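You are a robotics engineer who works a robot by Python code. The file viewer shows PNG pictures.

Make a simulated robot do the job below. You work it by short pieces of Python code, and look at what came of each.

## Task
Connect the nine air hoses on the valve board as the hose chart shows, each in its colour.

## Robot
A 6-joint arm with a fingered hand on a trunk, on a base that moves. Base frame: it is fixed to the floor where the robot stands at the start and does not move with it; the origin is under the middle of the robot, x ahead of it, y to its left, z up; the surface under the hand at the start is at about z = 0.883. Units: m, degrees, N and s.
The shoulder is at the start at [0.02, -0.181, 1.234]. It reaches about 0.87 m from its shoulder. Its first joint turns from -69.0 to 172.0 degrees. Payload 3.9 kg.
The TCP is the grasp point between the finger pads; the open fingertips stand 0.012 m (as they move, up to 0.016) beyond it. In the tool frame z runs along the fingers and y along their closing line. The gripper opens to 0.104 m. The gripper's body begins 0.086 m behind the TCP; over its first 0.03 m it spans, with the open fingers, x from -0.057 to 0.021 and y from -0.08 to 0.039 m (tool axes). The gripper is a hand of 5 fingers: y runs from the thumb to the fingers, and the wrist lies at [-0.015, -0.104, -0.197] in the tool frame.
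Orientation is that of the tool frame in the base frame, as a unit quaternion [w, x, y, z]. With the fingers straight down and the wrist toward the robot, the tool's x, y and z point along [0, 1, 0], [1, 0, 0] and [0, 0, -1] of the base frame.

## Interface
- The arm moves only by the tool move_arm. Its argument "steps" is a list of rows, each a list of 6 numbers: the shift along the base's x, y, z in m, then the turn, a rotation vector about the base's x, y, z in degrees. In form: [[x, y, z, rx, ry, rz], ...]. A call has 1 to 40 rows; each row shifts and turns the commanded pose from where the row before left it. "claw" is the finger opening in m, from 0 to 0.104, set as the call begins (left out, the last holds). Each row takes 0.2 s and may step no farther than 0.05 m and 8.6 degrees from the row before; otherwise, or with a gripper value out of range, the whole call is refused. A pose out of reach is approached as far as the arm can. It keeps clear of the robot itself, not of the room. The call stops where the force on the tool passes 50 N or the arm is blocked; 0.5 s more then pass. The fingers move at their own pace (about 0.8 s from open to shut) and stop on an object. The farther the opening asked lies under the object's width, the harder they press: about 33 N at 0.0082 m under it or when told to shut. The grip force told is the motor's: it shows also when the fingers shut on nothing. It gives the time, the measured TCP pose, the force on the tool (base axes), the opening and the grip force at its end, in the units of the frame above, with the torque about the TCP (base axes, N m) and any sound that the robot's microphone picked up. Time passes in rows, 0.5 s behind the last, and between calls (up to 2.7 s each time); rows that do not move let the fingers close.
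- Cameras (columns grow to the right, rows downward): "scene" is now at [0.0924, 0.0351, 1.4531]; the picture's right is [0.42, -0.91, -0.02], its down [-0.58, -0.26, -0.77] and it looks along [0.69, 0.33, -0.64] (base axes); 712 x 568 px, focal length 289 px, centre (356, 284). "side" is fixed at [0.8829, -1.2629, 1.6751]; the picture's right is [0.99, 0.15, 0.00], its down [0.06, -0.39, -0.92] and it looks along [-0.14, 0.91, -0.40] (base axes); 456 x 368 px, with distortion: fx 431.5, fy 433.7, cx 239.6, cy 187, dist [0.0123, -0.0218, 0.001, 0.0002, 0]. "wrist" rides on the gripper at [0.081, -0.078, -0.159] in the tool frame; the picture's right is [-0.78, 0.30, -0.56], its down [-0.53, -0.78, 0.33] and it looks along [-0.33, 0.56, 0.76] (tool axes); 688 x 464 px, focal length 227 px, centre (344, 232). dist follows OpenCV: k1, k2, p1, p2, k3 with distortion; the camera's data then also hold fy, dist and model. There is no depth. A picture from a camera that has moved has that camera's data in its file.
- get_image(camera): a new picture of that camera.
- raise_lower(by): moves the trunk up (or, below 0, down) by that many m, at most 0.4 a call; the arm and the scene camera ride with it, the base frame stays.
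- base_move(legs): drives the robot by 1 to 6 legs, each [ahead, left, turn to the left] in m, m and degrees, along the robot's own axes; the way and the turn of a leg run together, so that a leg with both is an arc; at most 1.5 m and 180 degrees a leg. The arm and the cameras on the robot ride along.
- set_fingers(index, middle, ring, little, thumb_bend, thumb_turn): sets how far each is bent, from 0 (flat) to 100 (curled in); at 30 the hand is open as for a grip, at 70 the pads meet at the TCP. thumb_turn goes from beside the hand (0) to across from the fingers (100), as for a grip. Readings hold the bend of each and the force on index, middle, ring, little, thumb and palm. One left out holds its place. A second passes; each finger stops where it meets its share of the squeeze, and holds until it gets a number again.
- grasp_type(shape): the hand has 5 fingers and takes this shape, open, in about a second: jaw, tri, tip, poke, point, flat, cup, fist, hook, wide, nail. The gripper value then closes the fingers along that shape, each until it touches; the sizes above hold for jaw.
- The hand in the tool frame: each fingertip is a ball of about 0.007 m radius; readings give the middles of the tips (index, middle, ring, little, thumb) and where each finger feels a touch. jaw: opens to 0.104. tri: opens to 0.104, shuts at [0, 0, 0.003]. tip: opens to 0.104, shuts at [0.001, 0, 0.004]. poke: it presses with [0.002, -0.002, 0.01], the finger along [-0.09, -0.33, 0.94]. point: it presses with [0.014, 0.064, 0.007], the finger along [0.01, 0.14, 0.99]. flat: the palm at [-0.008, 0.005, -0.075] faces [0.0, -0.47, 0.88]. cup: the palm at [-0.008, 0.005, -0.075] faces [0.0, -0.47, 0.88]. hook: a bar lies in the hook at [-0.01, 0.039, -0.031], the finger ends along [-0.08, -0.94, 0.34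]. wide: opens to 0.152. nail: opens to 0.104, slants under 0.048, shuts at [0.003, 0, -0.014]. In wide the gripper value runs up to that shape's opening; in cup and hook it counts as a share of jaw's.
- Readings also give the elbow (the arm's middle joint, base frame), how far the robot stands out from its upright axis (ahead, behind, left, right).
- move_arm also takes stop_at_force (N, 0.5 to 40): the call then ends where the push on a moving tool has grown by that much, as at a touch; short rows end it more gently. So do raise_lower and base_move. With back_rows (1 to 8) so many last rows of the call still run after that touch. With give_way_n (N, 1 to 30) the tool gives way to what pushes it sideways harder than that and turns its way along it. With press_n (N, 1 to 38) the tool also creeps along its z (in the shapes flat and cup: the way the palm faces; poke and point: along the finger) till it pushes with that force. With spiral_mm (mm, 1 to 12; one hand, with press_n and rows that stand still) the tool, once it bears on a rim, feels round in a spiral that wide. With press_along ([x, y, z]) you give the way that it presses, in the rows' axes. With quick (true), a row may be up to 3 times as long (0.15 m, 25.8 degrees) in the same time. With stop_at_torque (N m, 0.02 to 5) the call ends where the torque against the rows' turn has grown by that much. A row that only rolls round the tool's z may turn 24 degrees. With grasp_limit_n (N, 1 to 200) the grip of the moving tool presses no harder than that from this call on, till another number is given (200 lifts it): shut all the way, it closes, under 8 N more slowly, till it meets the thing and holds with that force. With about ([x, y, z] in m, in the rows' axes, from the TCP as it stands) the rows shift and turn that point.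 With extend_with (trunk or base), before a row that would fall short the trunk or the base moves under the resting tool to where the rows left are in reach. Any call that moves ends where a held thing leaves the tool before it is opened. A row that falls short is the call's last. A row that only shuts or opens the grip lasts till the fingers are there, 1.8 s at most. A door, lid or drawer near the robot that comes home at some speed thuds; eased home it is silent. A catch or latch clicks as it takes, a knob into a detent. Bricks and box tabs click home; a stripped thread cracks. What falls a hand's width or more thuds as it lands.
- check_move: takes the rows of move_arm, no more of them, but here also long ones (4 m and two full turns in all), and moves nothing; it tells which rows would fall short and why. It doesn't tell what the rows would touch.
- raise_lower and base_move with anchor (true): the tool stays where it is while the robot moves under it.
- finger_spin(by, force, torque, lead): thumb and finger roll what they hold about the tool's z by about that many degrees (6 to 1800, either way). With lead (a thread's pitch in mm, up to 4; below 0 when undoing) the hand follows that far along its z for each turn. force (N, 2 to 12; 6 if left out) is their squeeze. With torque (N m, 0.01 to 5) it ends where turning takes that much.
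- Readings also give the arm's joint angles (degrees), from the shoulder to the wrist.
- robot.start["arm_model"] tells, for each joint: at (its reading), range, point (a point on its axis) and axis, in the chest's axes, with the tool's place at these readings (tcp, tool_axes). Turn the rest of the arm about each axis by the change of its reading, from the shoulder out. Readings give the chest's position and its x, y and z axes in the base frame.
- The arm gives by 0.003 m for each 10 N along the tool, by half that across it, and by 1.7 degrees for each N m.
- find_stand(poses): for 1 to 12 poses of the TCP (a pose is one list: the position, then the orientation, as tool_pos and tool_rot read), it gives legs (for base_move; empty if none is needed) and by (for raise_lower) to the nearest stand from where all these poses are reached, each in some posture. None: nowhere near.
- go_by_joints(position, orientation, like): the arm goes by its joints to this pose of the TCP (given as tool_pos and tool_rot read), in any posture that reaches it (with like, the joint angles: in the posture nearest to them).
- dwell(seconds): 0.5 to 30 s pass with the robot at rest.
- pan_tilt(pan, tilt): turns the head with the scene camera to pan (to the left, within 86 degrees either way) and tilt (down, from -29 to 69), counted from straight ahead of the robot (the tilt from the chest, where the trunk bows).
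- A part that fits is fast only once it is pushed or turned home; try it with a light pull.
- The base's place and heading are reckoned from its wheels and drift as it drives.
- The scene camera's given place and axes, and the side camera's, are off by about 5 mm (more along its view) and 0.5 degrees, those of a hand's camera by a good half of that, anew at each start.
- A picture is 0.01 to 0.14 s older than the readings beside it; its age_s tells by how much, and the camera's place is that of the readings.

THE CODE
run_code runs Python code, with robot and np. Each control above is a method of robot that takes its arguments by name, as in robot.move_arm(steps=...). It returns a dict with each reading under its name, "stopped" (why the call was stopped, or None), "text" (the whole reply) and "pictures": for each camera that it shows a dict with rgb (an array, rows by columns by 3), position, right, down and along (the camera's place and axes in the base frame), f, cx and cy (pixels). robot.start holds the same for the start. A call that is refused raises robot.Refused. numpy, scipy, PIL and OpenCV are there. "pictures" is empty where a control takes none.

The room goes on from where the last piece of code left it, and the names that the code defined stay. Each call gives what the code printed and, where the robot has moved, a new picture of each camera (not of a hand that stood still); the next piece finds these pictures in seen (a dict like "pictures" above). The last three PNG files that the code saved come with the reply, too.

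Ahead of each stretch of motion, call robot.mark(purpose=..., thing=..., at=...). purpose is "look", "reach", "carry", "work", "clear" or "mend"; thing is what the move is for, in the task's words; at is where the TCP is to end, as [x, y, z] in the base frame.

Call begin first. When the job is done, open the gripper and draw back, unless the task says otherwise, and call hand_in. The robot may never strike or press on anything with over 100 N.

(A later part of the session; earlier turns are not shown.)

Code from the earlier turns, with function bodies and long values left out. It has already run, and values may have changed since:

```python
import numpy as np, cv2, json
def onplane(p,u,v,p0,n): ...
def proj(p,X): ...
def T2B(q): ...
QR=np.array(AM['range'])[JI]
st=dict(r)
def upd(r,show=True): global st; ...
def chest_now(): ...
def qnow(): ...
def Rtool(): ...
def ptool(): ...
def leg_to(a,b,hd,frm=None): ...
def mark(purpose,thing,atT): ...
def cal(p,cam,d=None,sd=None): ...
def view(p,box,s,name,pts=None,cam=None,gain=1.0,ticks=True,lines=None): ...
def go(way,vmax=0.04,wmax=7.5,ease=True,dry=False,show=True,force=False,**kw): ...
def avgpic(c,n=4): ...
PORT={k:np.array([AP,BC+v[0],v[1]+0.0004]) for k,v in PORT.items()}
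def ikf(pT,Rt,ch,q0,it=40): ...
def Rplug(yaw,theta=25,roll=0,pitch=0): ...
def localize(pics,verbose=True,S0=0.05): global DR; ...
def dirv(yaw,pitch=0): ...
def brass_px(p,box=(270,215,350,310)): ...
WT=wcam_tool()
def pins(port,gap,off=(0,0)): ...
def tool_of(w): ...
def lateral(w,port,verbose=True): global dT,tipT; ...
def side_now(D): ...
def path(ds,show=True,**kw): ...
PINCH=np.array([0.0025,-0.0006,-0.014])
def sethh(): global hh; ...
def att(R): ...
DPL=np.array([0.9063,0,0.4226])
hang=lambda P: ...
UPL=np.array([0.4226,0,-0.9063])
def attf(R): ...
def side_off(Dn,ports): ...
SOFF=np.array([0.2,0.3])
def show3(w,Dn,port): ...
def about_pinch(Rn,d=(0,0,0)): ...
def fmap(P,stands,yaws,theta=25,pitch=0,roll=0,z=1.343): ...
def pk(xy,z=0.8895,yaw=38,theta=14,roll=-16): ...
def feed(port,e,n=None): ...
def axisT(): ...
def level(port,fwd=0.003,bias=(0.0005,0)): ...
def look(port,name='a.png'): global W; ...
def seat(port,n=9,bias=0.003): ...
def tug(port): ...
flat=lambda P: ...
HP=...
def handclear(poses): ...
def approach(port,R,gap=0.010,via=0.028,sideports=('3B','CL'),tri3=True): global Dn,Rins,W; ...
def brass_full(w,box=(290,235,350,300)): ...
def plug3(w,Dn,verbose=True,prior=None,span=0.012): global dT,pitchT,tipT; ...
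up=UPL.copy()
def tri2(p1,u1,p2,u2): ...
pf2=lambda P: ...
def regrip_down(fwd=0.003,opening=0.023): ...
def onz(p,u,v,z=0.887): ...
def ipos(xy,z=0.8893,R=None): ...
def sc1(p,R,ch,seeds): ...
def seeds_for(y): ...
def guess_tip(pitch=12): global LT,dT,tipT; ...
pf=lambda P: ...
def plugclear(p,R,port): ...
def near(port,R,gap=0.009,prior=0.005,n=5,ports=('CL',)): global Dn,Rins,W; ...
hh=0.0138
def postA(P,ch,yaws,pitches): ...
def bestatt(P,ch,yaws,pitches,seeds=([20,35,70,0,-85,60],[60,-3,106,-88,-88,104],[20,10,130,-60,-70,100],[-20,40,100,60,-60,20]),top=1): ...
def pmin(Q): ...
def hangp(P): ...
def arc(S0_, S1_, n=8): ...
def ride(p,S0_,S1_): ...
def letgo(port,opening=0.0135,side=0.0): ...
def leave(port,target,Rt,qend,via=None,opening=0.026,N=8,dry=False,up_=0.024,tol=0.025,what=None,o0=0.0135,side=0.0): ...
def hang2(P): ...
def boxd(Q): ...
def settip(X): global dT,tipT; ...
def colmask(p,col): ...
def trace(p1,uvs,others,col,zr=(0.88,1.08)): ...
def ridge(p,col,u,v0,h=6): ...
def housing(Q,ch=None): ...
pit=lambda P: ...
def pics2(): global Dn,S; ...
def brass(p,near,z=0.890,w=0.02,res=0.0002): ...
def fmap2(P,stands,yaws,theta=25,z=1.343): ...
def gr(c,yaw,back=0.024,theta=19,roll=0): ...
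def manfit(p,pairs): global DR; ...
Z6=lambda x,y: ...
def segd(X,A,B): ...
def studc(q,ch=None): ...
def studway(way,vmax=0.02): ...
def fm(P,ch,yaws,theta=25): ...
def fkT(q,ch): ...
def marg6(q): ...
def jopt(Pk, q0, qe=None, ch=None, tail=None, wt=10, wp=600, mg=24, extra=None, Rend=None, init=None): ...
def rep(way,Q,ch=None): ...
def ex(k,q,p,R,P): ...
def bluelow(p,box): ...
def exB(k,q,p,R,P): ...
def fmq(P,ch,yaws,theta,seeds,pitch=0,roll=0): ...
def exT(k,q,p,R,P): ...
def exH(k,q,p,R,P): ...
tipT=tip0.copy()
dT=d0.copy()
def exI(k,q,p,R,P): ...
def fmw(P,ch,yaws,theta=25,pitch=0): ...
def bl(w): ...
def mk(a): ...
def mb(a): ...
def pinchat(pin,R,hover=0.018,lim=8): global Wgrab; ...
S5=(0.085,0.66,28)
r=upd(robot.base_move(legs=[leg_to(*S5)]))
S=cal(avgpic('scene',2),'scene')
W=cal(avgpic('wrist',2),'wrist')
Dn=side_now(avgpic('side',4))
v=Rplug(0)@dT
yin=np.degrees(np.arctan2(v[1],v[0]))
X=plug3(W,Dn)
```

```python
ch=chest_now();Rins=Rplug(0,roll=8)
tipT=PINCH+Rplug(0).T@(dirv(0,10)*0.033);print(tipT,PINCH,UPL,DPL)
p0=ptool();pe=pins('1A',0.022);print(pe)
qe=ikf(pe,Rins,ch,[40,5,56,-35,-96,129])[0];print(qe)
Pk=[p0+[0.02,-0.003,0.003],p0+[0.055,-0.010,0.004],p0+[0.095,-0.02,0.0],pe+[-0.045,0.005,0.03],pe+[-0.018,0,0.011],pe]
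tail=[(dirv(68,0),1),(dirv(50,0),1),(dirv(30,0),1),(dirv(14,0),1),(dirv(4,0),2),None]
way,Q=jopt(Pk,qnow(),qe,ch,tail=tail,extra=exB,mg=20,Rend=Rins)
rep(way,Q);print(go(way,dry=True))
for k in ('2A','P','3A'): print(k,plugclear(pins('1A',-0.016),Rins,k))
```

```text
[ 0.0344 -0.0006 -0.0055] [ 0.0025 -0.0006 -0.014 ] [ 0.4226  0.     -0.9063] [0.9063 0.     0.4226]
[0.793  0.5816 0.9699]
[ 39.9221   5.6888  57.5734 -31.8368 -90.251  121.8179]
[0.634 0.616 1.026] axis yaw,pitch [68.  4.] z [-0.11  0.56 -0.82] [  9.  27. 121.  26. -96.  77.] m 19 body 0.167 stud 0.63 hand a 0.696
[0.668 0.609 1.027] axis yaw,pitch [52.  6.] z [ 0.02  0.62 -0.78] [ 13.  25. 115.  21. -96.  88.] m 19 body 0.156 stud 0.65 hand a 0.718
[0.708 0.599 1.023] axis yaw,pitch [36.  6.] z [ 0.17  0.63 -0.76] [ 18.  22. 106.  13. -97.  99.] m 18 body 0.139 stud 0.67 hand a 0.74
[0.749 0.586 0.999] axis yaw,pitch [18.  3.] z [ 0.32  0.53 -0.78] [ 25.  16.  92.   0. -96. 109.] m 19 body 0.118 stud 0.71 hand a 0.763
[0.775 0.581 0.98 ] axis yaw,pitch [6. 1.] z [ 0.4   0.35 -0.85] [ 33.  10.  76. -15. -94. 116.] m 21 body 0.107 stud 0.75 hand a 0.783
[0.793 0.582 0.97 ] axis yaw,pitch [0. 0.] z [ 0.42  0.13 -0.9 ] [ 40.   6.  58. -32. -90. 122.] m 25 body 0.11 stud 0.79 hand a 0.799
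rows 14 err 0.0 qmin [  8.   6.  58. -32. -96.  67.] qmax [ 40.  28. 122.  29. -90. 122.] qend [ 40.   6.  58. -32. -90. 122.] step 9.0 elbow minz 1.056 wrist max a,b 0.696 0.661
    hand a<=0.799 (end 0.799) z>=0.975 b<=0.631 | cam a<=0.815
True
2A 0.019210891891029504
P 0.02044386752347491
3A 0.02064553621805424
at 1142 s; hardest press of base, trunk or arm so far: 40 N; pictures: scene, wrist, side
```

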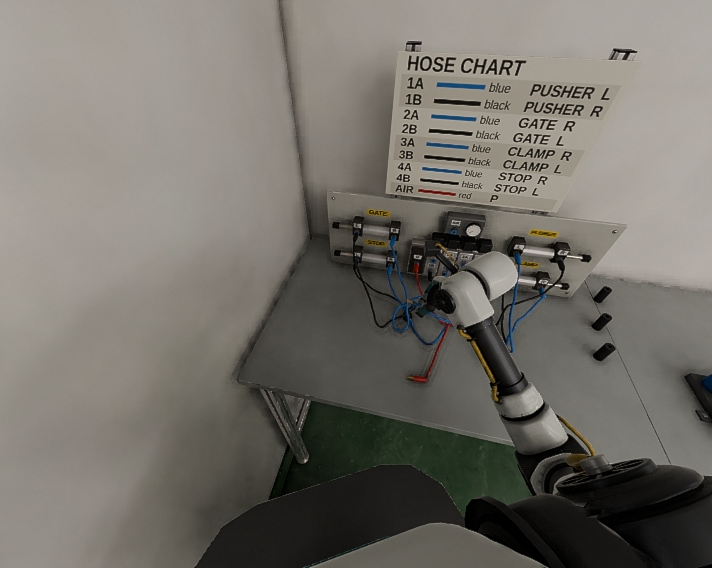

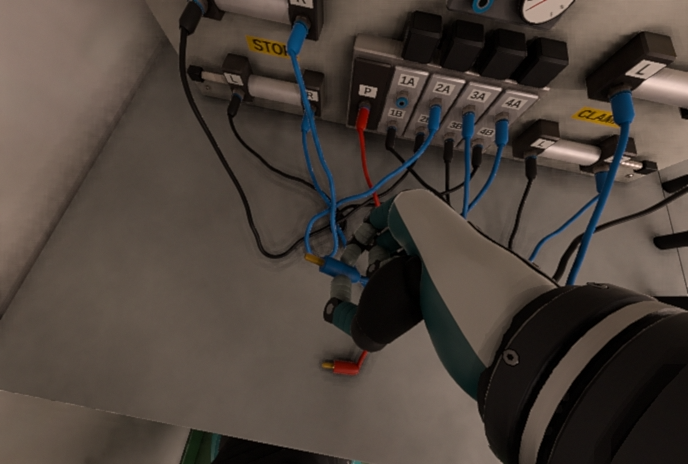

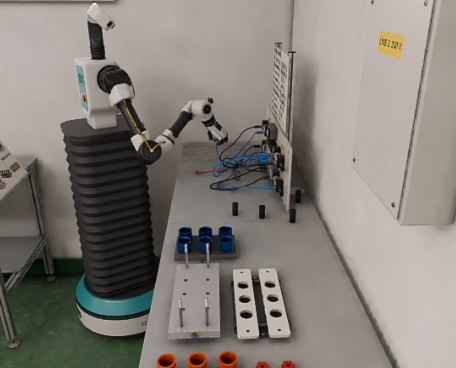

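```python
mark('carry','last blue hose to 1A',pe)
r=go(way,vmax=0.03);print(r.get('touch'))
S=cal(avgpic('scene',2),'scene');W=cal(avgpic('wrist',2),'wrist');localize([S,W],S0=0.008)
Dn=side_now(avgpic('side',4));sethh();X=plug3(W,Dn,prior=0.006);print('tip-port',((X-PORT['1A'])*1000).round(1));show3(W,Dn,'1A');print(brass_px(W,(290,235,350,300)))
```

```text
rows 14 err 0.0 qmin [  8.   6.  58. -32. -96.  67.] qmax [ 40.  28. 122.  29. -90. 122.] qend [ 40.   6.  58. -32. -90. 122.] step 9.0 elbow minz 1.056 wrist max a,b 0.696 0.661
    hand a<=0.799 (end 0.799) z>=0.975 b<=0.631 | cam a<=0.815
t 1145.0 stop None T [0.7929 0.5803 0.9702] F [-0.4122  0.0088 -0.2   ] M [-0.0465 -0.0184  0.02  ] gap 0.0054 gf 8.2 ff [8.8, 0.1, 0.0, 0.0, 8.5, 0.0] q [39.6, 5.7, 0.0, 58.6, -31.9, -90.7, 121.8]
{'touch': [[0.0035, 0.0052, -0.0131], None, None, None, [0.0017, -0.008, -0.0147]], "joints allow a turn about the tool's z of": [60.0, -260.0], 'hardest press of base, trunk or arm so far': '40 N', 'stops so far': 1}
[[0.0035, 0.0052, -0.0131], None, None, None, [0.0017, -0.008, -0.0147]]
drift [ 8.7 -4.2] -2.97 n 20 rms 0.26 base [ 0.088  0.663 27.726]
brass(tool) [ 0.0282 -0.01   -0.0121] L 0.0271 q 18.1 in-hand pitch 19.7 world yaw,pitch [16.4 22.7]
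tip-port [-22.3  10.1   7.7]
(array([313.5, 263.1]), np.float64(11.3), array([ 8.2, 19. ]))
at 1145 s; hardest press of base, trunk or arm so far: 40 N; pictures: scene, wrist, side, a.png
```

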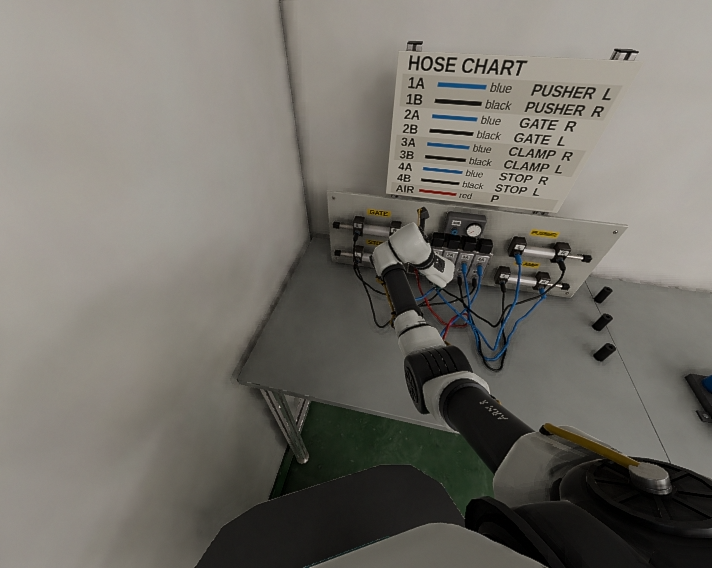

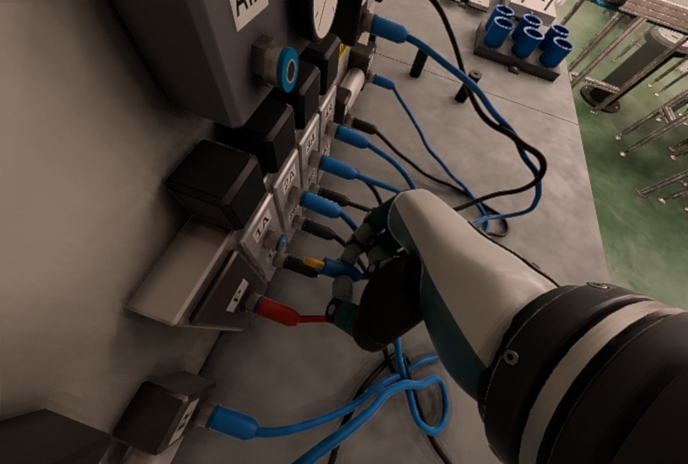

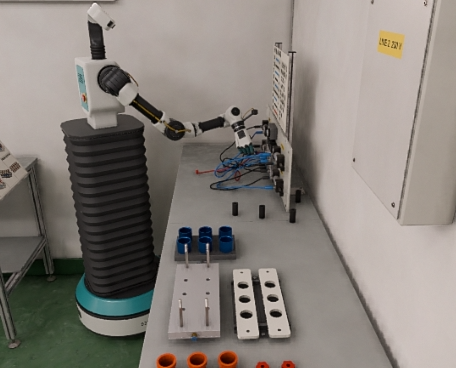

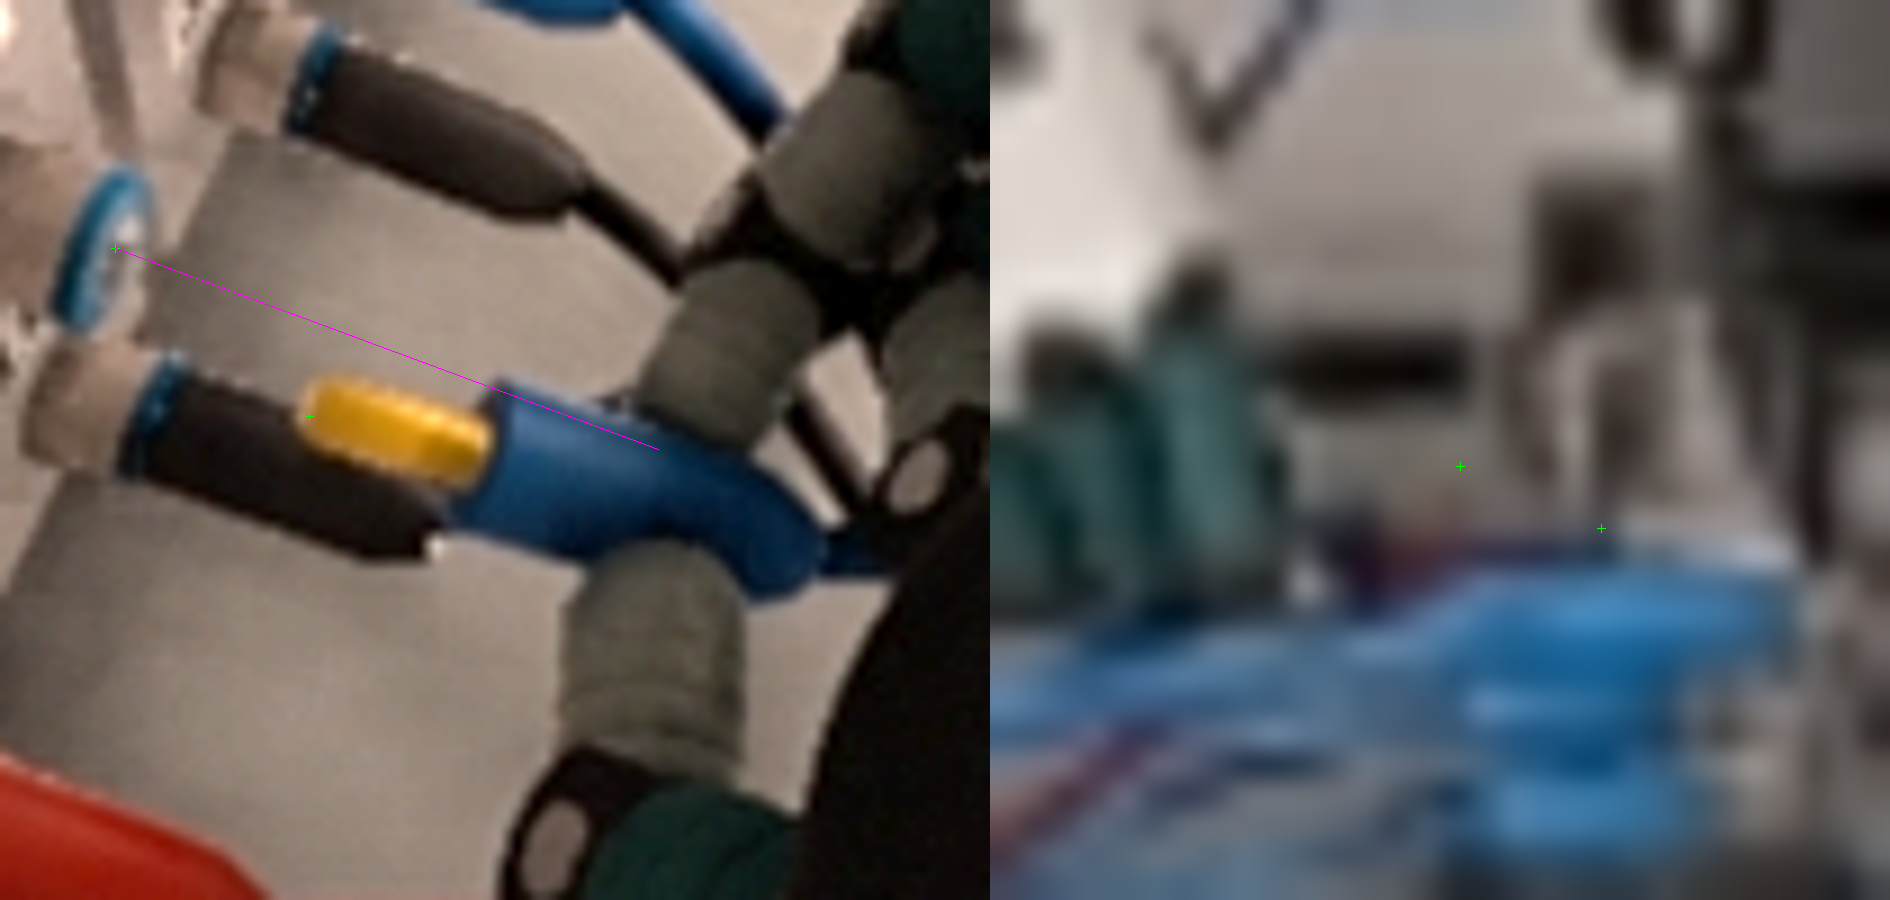

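```python
Dn=side_now(avgpic('side',12))
u=proj(Dn,T2B(PORT['1A']));print('port px',u,'SOFF',SOFF)
a=Dn['rgb'].astype(float);x0,y0=int(u[0])-12,int(u[1])-6
np.set_printoptions(linewidth=200)
print('cols',np.arange(x0,x0+14))
for y in range(y0,y0+10): print(y,((a[y,x0:x0+14,0]+a[y,x0:x0+14,1])/2-a[y,x0:x0+14,2]).round().astype(int),'  G',a[y,x0+4:x0+10,1].astype(int))
p,R=tool_of(W);c,e,sz=brass_full(W);print(c,e,sz)
for h in (0,0.003,0.006,0.009,0.012):
    x=onplane(WT,c[0],c[1],up*(hh+h),up);Xb=p+R@x;print(h,((Xb-PORT['1A'])*1000).round(1),proj(Dn,T2B(Xb))+SOFF)
print(hh,p+R@np.mean([st['touch'][0],st['touch'][4]],0)-PORT['1A'])
view(W,(295,240,365,290),20,'a.png',gain=3.0)
```

```text
port px [264.3879 151.6039] SOFF [0.2 0.3]
cols [252 253 254 255 256 257 258 259 260 261 262 263 264 265]
145 [-2  2  4  4  4  4  2  2  6  6  8  8  8  8]   G [23 24 23 28 59 44]
146 [-4  0  3  3  3  3  2  2  5  8  8  8  8  8]   G [ 5  5  5 16 52 42]
147 [-6  0  2  4  4  4  4  4  5  7  8  8  8  8]   G [29 37 40 42 62 39]
148 [-8 -1  4  6  6  6  7  7  6  7  8  6  6  6]   G [73 71 73 79 74 48]
149 [-10  -3   2   3   6   8  10   9   8   6   6   6   5   5]   G [73 72 75 78 74 55]
150 [-10  -4  -3  -1   2   7  12  10   6   4   5   4   3   5]   G [56 68 68 62 69 68]
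151 [-8 -6 -6 -6 -3  5  9  6  0 -2 -2 -3 -4 -2]   G [27 46 52 52 59 62]
152 [ -4  -2  -5  -7  -5   0   2  -6 -16 -19 -20 -24 -26 -24]   G [12 22 28 33 34 33]
153 [ -3  -3  -5  -9 -10 -10 -17 -29 -40 -46 -50 -54 -56 -55]   G [13 25 36 58 80 77]
154 [-12 -14 -17 -23 -28 -33 -42 -53 -62 -66 -69 -72 -74 -74]   G [33 49 75 92 82 79]
[313.8922 263.1784] [0.9806 0.1959] [ 8.2 19. ]
0 [-28.1   5.4  -4.8] [258.7719 152.5912]
0.003 [-28.4   6.3  -1.6] [258.7026 151.9217]
0.006 [-28.7   7.2   1.5] [258.6332 151.2519]
0.009 [-29.    8.1   4.7] [258.5638 150.5818]
0.012 [-29.3   9.    7.8] [258.4944 149.9114]
0.013700754158876234 [-0.0529  0.001  -0.0056]
at 1145 s; hardest press of base, trunk or arm so far: 40 N; pictures: a.png
```

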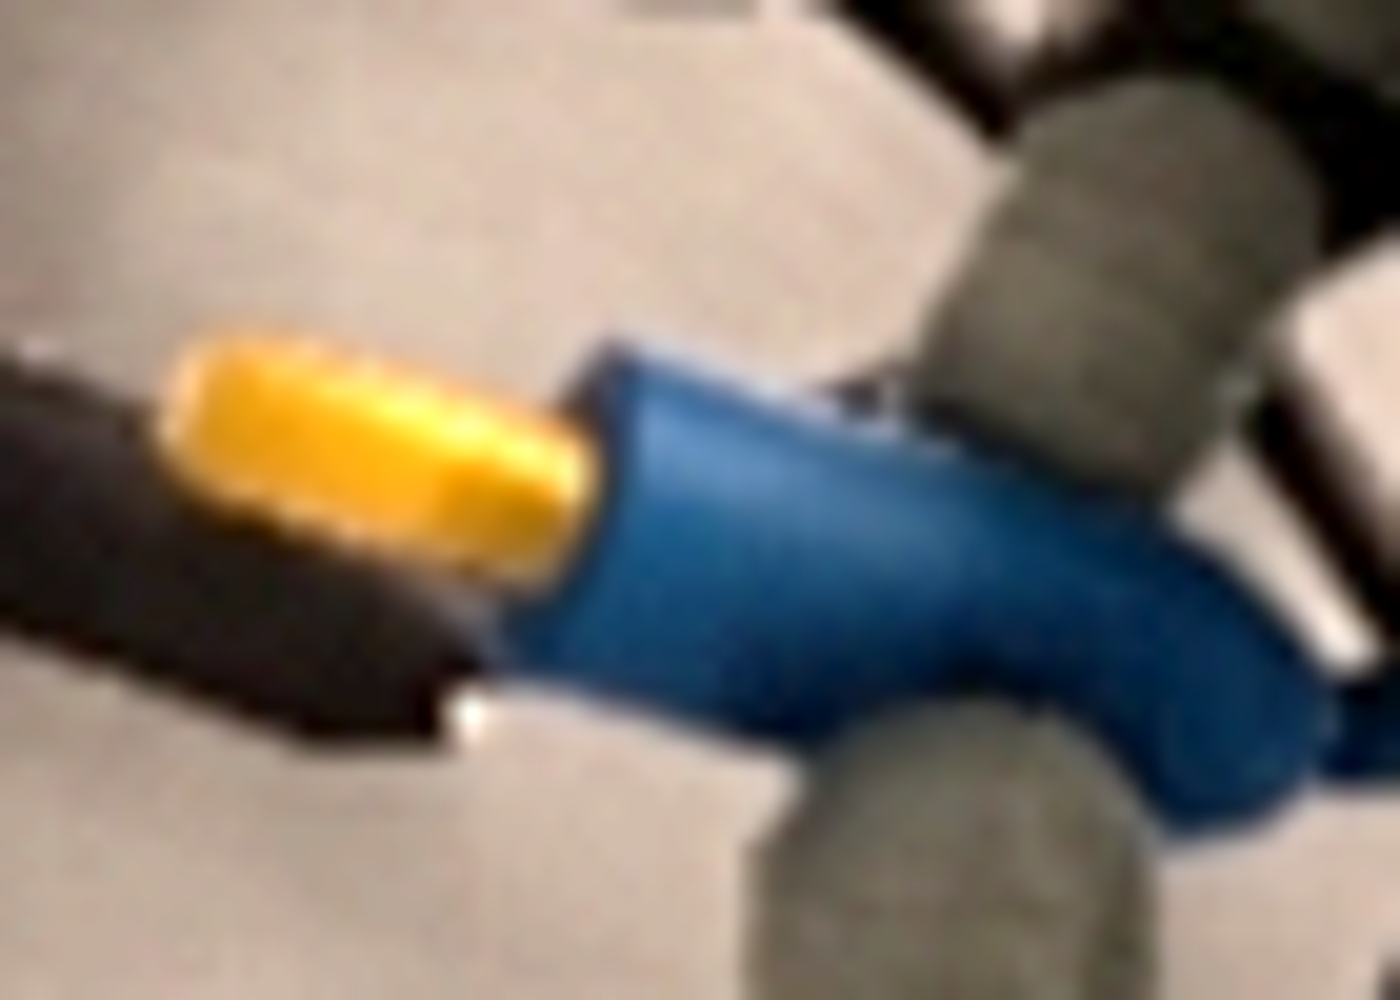

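```python
X=plug3(W,None,prior=0.006);print(((X-PORT['1A'])*1000).round(1))
Rins=Rplug(-10,roll=9,pitch=-4)
pf=pins('1A',-0.016);print([ (k,round(plugclear(pf,Rins,k),4)) for k in ('2A','P','3A')],handclear([(pf,Rins)])[0],sc1(pf,Rins,chest_now(),[qnow()]))
H_=pf+HP@Rins.T;m=(H_[:,2]>1.02);print('hand a above 1.02',H_[m,0].max())
mark('work','last blue hose into 1A',pf)
r=go([(pins('1A',0.007),Rins)],vmax=0.008,wmax=4);print(r.get('touch'))
W=cal(avgpic('wrist',2),'wrist');Dn=side_now(avgpic('side',8));sethh();X=plug3(W,None,prior=0.006);print('tip-port',((X-PORT['1A'])*1000).round(1));show3(W,Dn,'1A');print(brass_px(W,(290,235,350,300)))
```

```text
brass(tool) [ 0.0272 -0.0086 -0.0091] L 0.026 q None in-hand pitch 13.4 world yaw,pitch [14.2 16. ]
[-21.7   9.    3.6]
[('2A', np.float64(0.0198)), ('P', np.float64(0.0196)), ('3A', np.float64(0.0188))] hand a<=0.839 (end 0.839) z>=0.975 b<=0.639 | cam a<=0.874 (np.float64(3.52444992284801), array([ 58.8615,   6.9111,  23.5244, -30.4584, -84.336 , 134.2936]))
hand a above 1.02 0.8321618409600535
rows 5 err 0.0 qmin [ 41.   6.  40. -31. -92. 123.] qmax [ 50.   6.  57. -30. -91. 131.] qend [ 50.   6.  40. -30. -92. 131.] step 5.0 elbow minz 1.11 wrist max a,b 0.737 0.667
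    hand a<=0.816 (end 0.816) z>=0.975 b<=0.639 | cam a<=0.851
t 1146.4 stop None T [0.8072 0.5796 0.9671] F [-1.8681 -0.0114  0.1   ] M [-0.0438 -0.0088 -0.04  ] gap 0.0054 gf 8.2 ff [8.8, 0.0, 0.0, 0.1, 8.5, 0.0] q [49.9, 6.1, 0.0, 41.1, -30.0, -92.4, 130.8]
{'touch': [[0.003, 0.0053, -0.0132], None, None, None, [0.0023, -0.0078, -0.0134]], "joints allow a turn about the tool's z of": [20.0, -230.0], 'hardest press of base, trunk or arm so far': '40 N', 'stops so far': 1}
[[0.003, 0.0053, -0.0132], None, None, None, [0.0023, -0.0078, -0.0134]]
brass(tool) [ 0.0266 -0.0081 -0.0088] L 0.0253 q None in-hand pitch 15.1 world yaw,pitch [ 0.6 13.1]
tip-port [-7.9  0.5 -0.5]
(array([314. , 262.9]), np.float64(17.0), array([ 7.2, 18.7]))
at 1146 s; hardest press of base, trunk or arm so far: 40 N; pictures: scene, wrist, side, a.png
```

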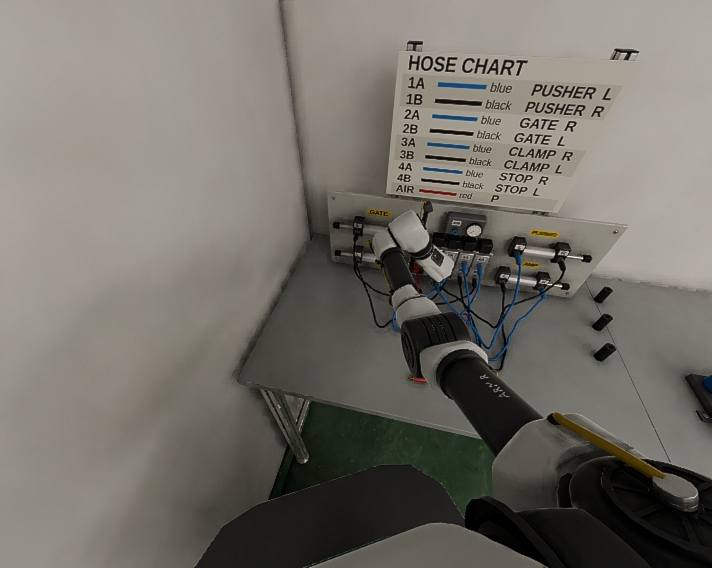

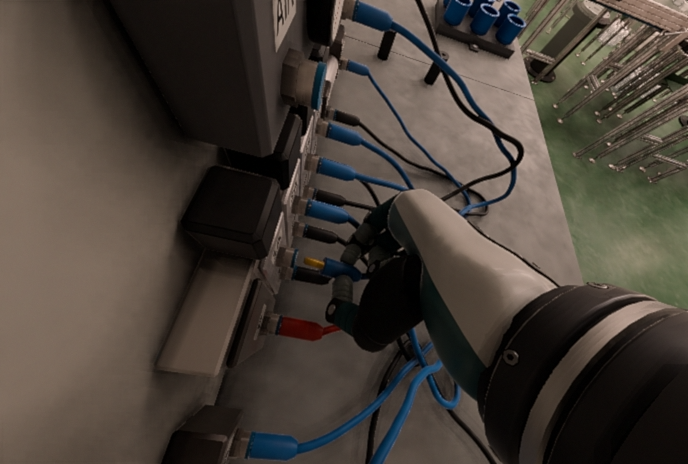

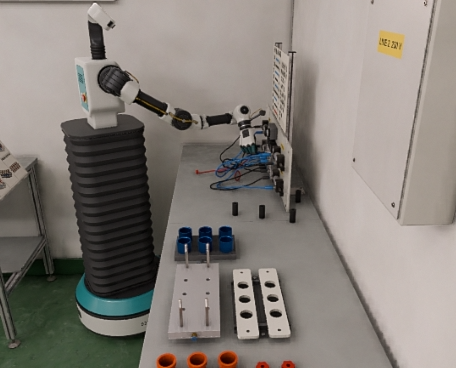

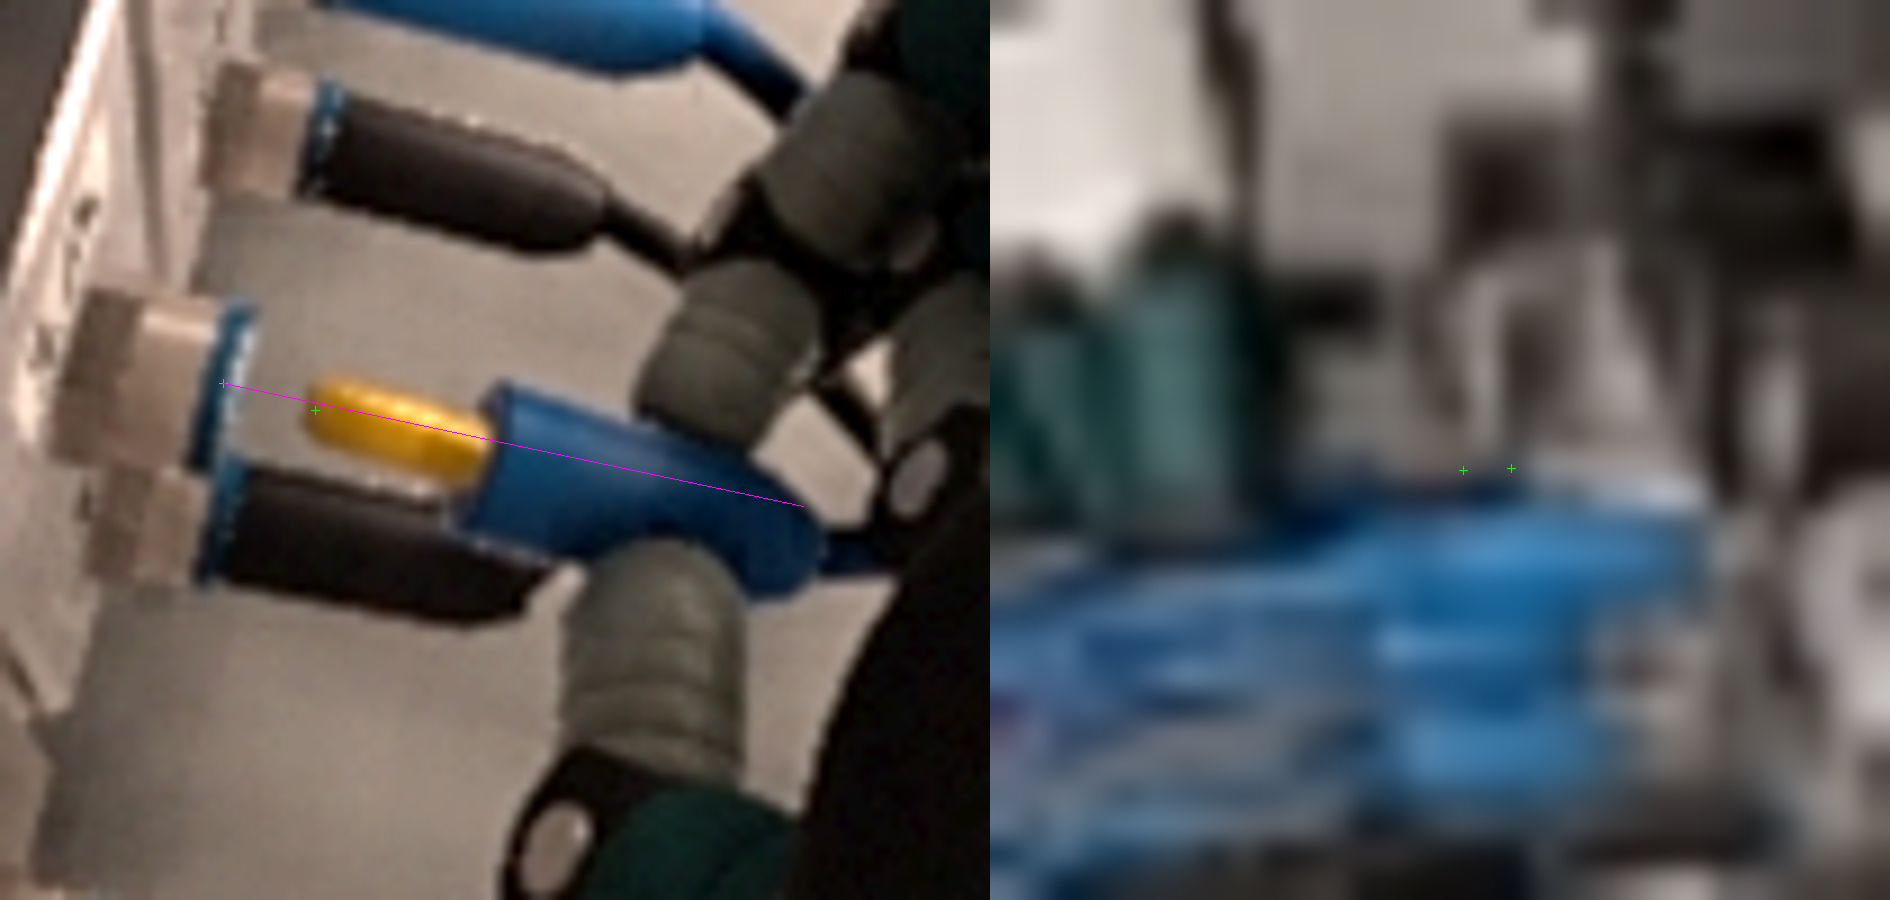

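```python
ch=chest_now();print(ch[0])
for y,ro,pi in [(-10,9,-4),(-10,12,-2),(-8,12,0),(-8,15,0),(-6,12,0),(-10,15,-4)]:
    R=Rplug(y,roll=ro,pitch=pi);out=[]
    for over in (0,0.008,0.015,0.02):
        p=PORT['1A']+[-0.0175+over,0,0]-R@PINCH;q,e,_=ikf(p,R,ch,qnow());out.append((over,round(q[2]),round(e,4)))
    p=PORT['1A']+[-0.0175,0,0]-R@PINCH
    print(y,ro,pi,out,[ (k,round(plugclear(p,R,k),4)) for k in ('2A','P','3A')])
print(QR)
```

```text
[0.0631 0.6479 1.3395]
-10 9 -4 [(0, 26, np.float64(0.0001)), (0.008, 16, np.float64(0.0001)), (0.015, 11, np.float64(0.1983)), (0.02, 11, np.float64(0.2826))] [('2A', np.float64(0.0216)), ('P', np.float64(0.0269)), ('3A', np.float64(0.0253))]
-10 12 -2 [(0, 34, np.float64(0.0)), (0.008, 28, np.float64(0.0001)), (0.015, 21, np.float64(0.0001)), (0.02, 12, np.float64(0.0002))] [('2A', np.float64(0.0207)), ('P', np.float64(0.0293)), ('3A', np.float64(0.0226))]
-8 12 0 [(0, 39, np.float64(0.0001)), (0.008, 34, np.float64(0.0)), (0.015, 29, np.float64(0.0001)), (0.02, 24, np.float64(0.0))] [('2A', np.float64(0.0206)), ('P', np.float64(0.0293)), ('3A', np.float64(0.0216))]
-8 15 0 [(0, 42, np.float64(0.0001)), (0.008, 38, np.float64(0.0)), (0.015, 33, np.float64(0.0)), (0.02, 29, np.float64(0.0001))] [('2A', np.float64(0.0193)), ('P', np.float64(0.0318)), ('3A', np.float64(0.0192))]
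-6 12 0 [(0, 41, np.float64(0.0001)), (0.008, 37, np.float64(0.0)), (0.015, 32, np.float64(0.0)), (0.02, 28, np.float64(0.0001))] [('2A', np.float64(0.0208)), ('P', np.float64(0.0293)), ('3A', np.float64(0.0208))]
-10 15 -4 [(0, 35, np.float64(0.0)), (0.008, 28, np.float64(0.0001)), (0.015, 21, np.float64(0.0001)), (0.02, 11, np.float64(0.0001))] [('2A', np.float64(0.0195)), ('P', np.float64(0.032)), ('3A', np.float64(0.0203))]
[[ -66.  170.]
 [ -23.  147.]
 [   2.  144.]
 [-164.  164.]
 [-115.  115.]
 [-172.  172.]]
at 1146 s; hardest press of base, trunk or arm so far: 40 N; pictures: none, as the robot has not moved
```

```python
e=X-PORT['1A'];e[2]-=0.0003
x=feed('1A',e,n=9);look('1A');print(st.get('touch'))
```

```text
feed: stop True tip-port [ 1.6  0.1 -1. ] F [-3.1  0.4  0.5]
brass (array([316. , 264.3]), np.float64(13.6), array([ 7.2, 16.1]))
[[0.0028, 0.0054, -0.0131], None, None, None, [0.0013, -0.0071, -0.0134]]
at 1149 s; hardest press of base, trunk or arm so far: 40 N; pictures: scene, wrist, side, a.png
```

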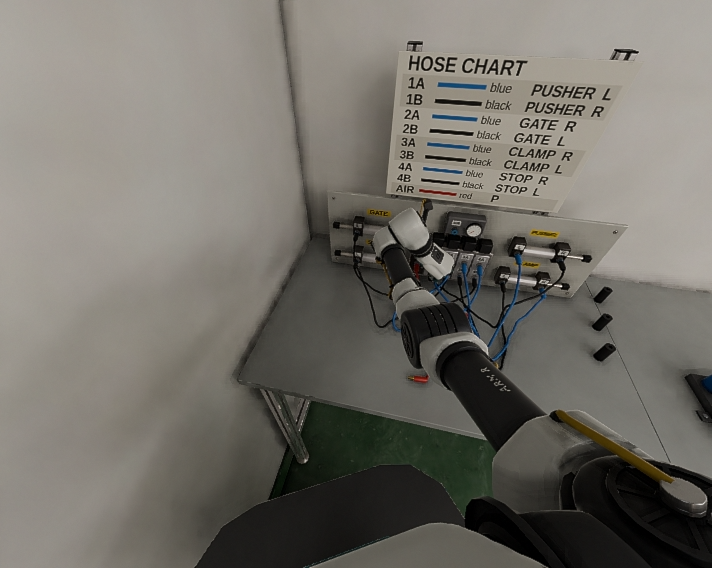

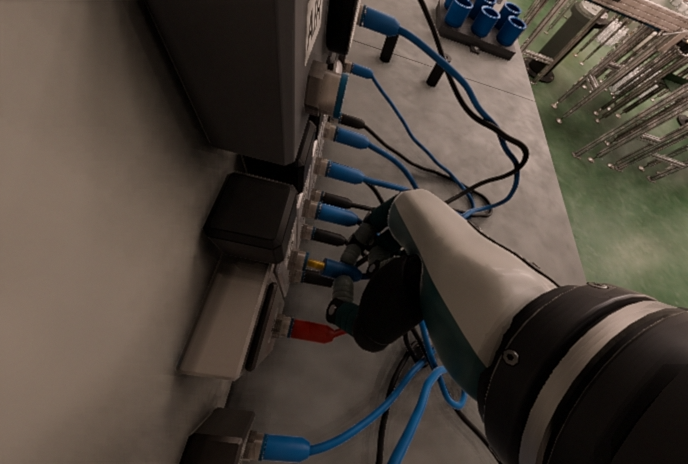

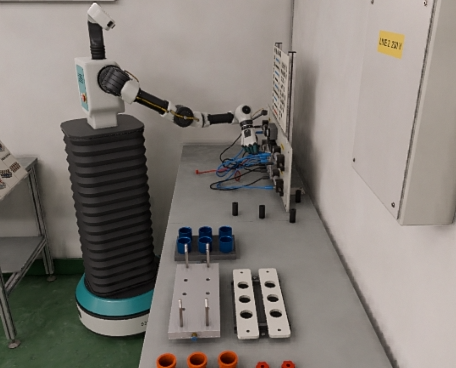

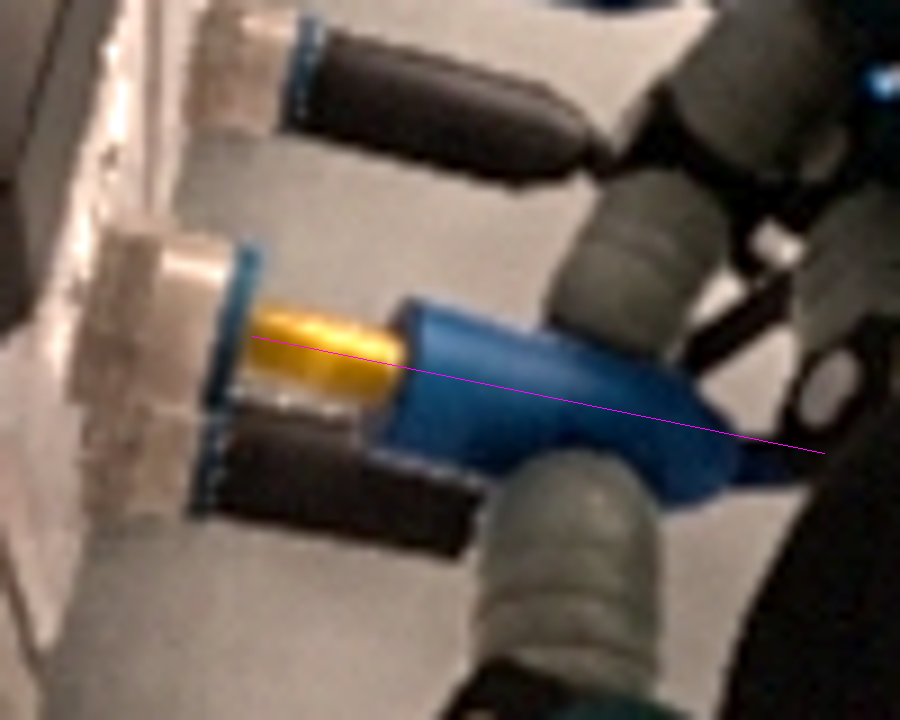

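```python
ax=axisT();pc=ptool()+Rtool()@ax;print('pinch-port',((pc-PORT['1A'])*1000).round(1))
Rins=Rplug(-9,roll=12,pitch=0)
tgt=np.array([pc[0]+0.0035,PORT['1A'][1]+0.0005,PORT['1A'][2]])
r=go([(tgt-Rins@ax,Rins)],vmax=0.002,wmax=1.2,ease=False,stop_at_force=7);print(r.get('touch'))
look('1A');print('pinch-port',((ptool()+Rtool()@axisT()-PORT['1A'])*1000).round(1))
```

```text
pinch-port [-31.   -2.   -8.1]
rows 6 err 0.0 qmin [ 49.   6.  35. -30. -89. 132.] qmax [ 53.   7.  43. -29. -89. 132.] qend [ 49.   7.  43. -29. -89. 132.] step 2.0 elbow minz 1.148 wrist max a,b 0.745 0.668
    hand a<=0.828 (end 0.828) z>=0.976 b<=0.640 | cam a<=0.859
t 1150.2 stop None T [0.8201 0.5809 0.9742] F [-3.4614 -2.066  -1.7   ] M [-0.0316 -0.0018  0.01  ] gap 0.0051 gf 7.8 ff [8.9, 0.0, 0.1, 0.0, 7.2, 0.1] q [48.3, 6.7, 0.0, 45.2, -28.9, -89.9, 131.7]
{'touch': [[0.0036, 0.005, -0.0127], None, None, None, [0.0019, -0.0081, -0.0141]], "joints allow a turn about the tool's z of": [30.0, -230.0], 'hardest press of base, trunk or arm so far': '40 N', 'stops so far': 1}
[[0.0036, 0.005, -0.0127], None, None, None, [0.0019, -0.0081, -0.0141]]
brass (array([316.6, 265.4]), np.float64(19.3), array([ 6.7, 11.2]))
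pinch-port [-27.6  -0.2  -2. ]
at 1150 s; hardest press of base, trunk or arm so far: 40 N; pictures: scene, wrist, side, a.png
```

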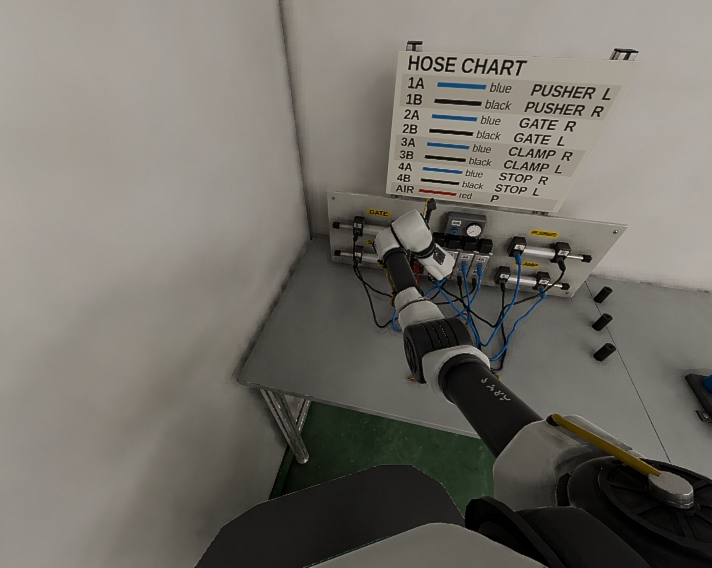

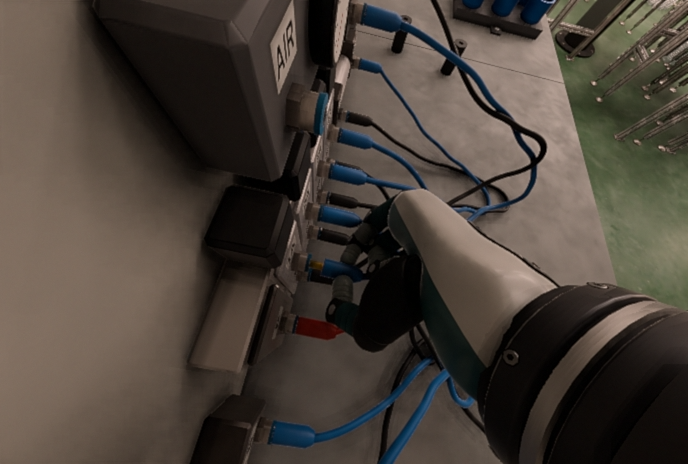

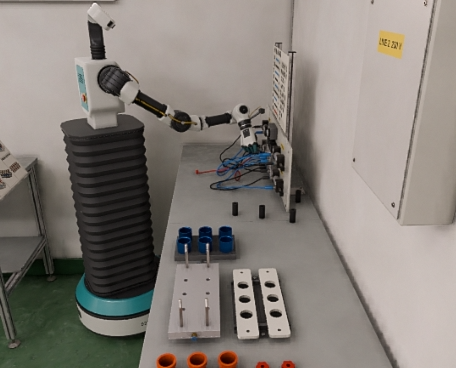

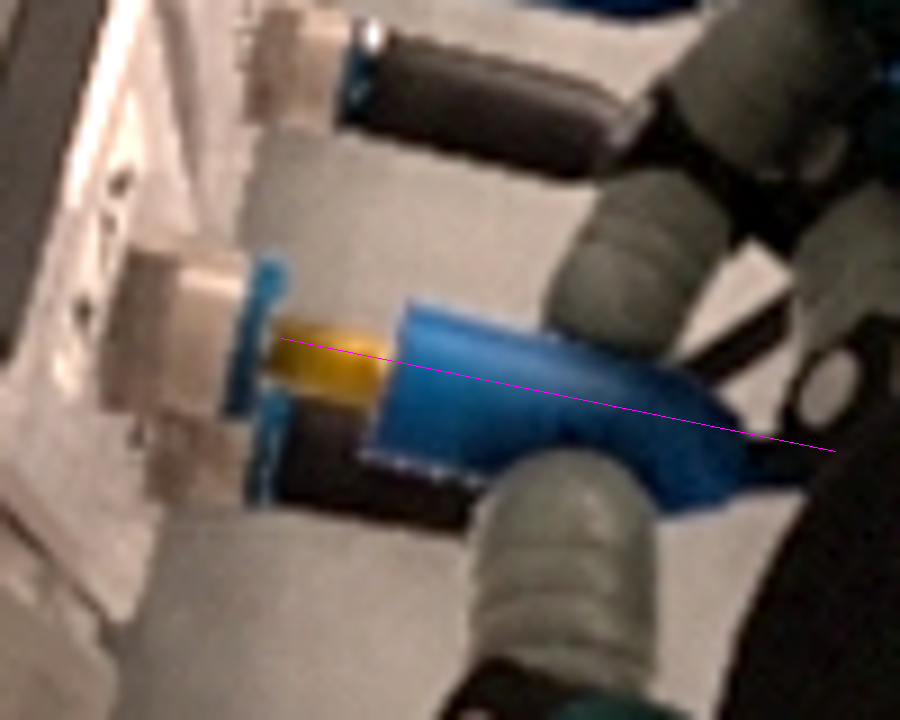

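```python
r=path([[0.001,-0.0005,-0.0003]]*2+[[0.001,0,0]]*2,stop_at_force=3);print(r.get('touch'))
look('1A');print('pinch-port',((ptool()+Rtool()@axisT()-PORT['1A'])*1000).round(1))
```

```text
t 1152.2 stop stopped in row 4: the force on the tool changed by as much as was asked; the commanded pose now lies on the row's line, as far along as the tool got T [0.8232 0.5788 0.9753] F [-2.5257 -0.1439 -0.5   ] M [-0.0245 -0.0141 -0.02  ] gap 0.0052 gf 8.2 ff [10.8, 0.1, 0.0, 0.1, 8.2, 0.0] q [49.3, 6.8, 0.0, 43.1, -29.0, -89.1, 132.0]
{'touch': [[0.0024, 0.0052, -0.0128], None, None, None, [0.003, -0.0079, -0.0133]], "joints allow a turn about the tool's z of": [30.0, -230.0], 'hardest press of base, trunk or arm so far': '40 N', 'stops so far': 1, 'stopped in row 4': "the force on the tool changed by as much as was asked; the commanded pose now lies on the row's line, as far along as the tool got"}
[[0.0024, 0.0052, -0.0128], None, None, None, [0.003, -0.0079, -0.0133]]
brass (array([318.6, 266.2]), np.float64(26.5), array([6.3, 7.1]))
pinch-port [-24.5  -2.2  -0.9]
at 1152 s; hardest press of base, trunk or arm so far: 40 N; pictures: scene, wrist, side, a.png
```

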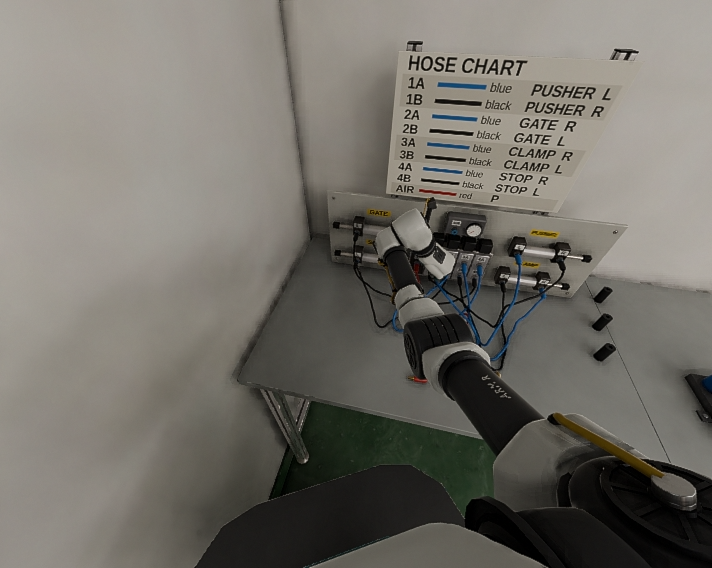

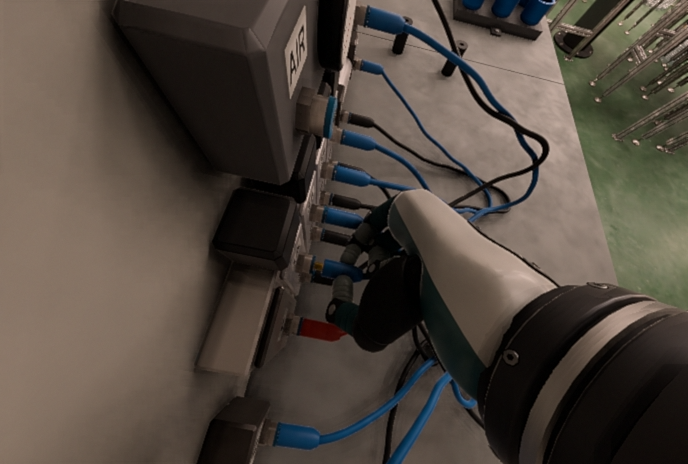

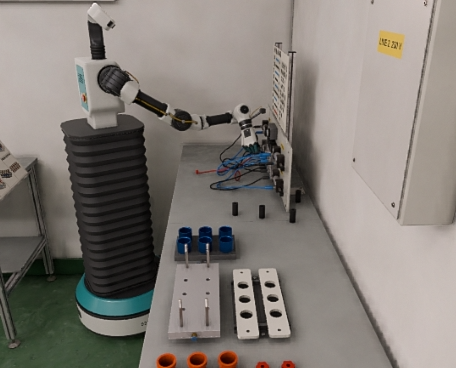

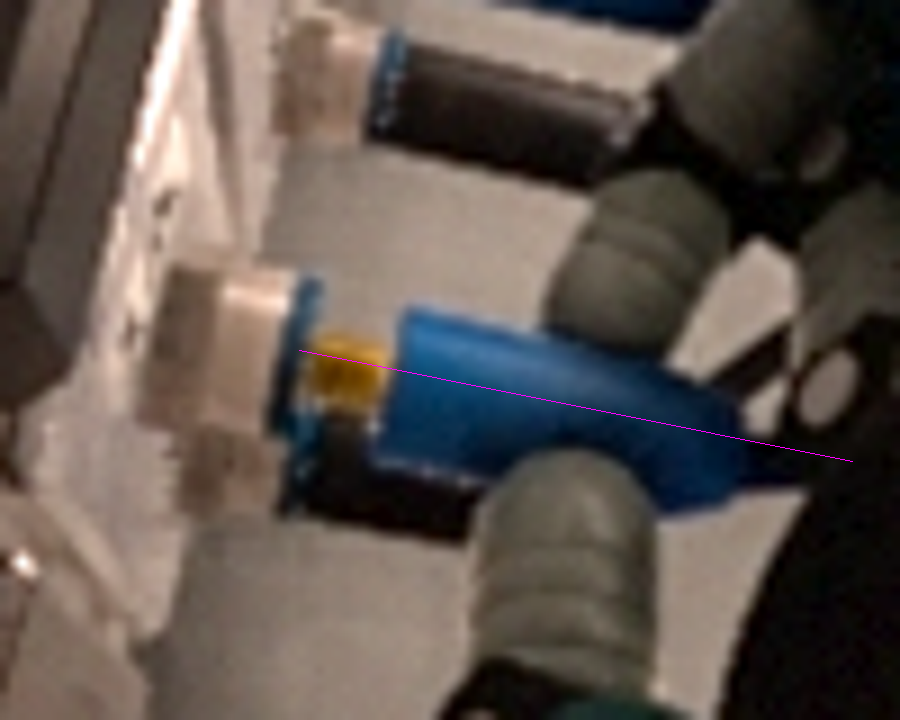

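```python
mark('work','last blue hose into 1A',ptool()+[0.008,0,0])
print(seat('1A',n=8,bias=0.002));print(st.get('heard'),st.get('touch'))
```

```text
grip [23.3, 0.0, 0.0, 0.0, 22.0, 0.1] [[0.0052, 0.0045, -0.0122], None, None, None, [0.003, -0.0094, -0.0123]] [ 2.7 -0.3  0.4]
t 1155.8 stop None T [0.8306 0.5805 0.9775] F [-13.7688  -0.7212   2.4   ] M [-0.1736 -0.0669 -0.22  ] gap 0.0041 gf 22.1 ff [36.4, 0.0, 0.0, 0.0, 20.8, 0.0] q [52.7, 7.0, 0.0, 36.6, -29.4, -86.1, 133.3]
{'touch': [[0.0041, 0.0051, -0.0116], None, None, None, [0.001, -0.0083, -0.0131]], "joints allow a turn about the tool's z of": [10.0, -210.0], 'heard': 'snap', 'hardest press of base, trunk or arm so far': '40 N', 'stops so far': 1}
brass None
True
snap [[0.0041, 0.0051, -0.0116], None, None, None, [0.001, -0.0083, -0.0131]]
at 1156 s; hardest press of base, trunk or arm so far: 40 N; pictures: scene, wrist, side, a.png
```

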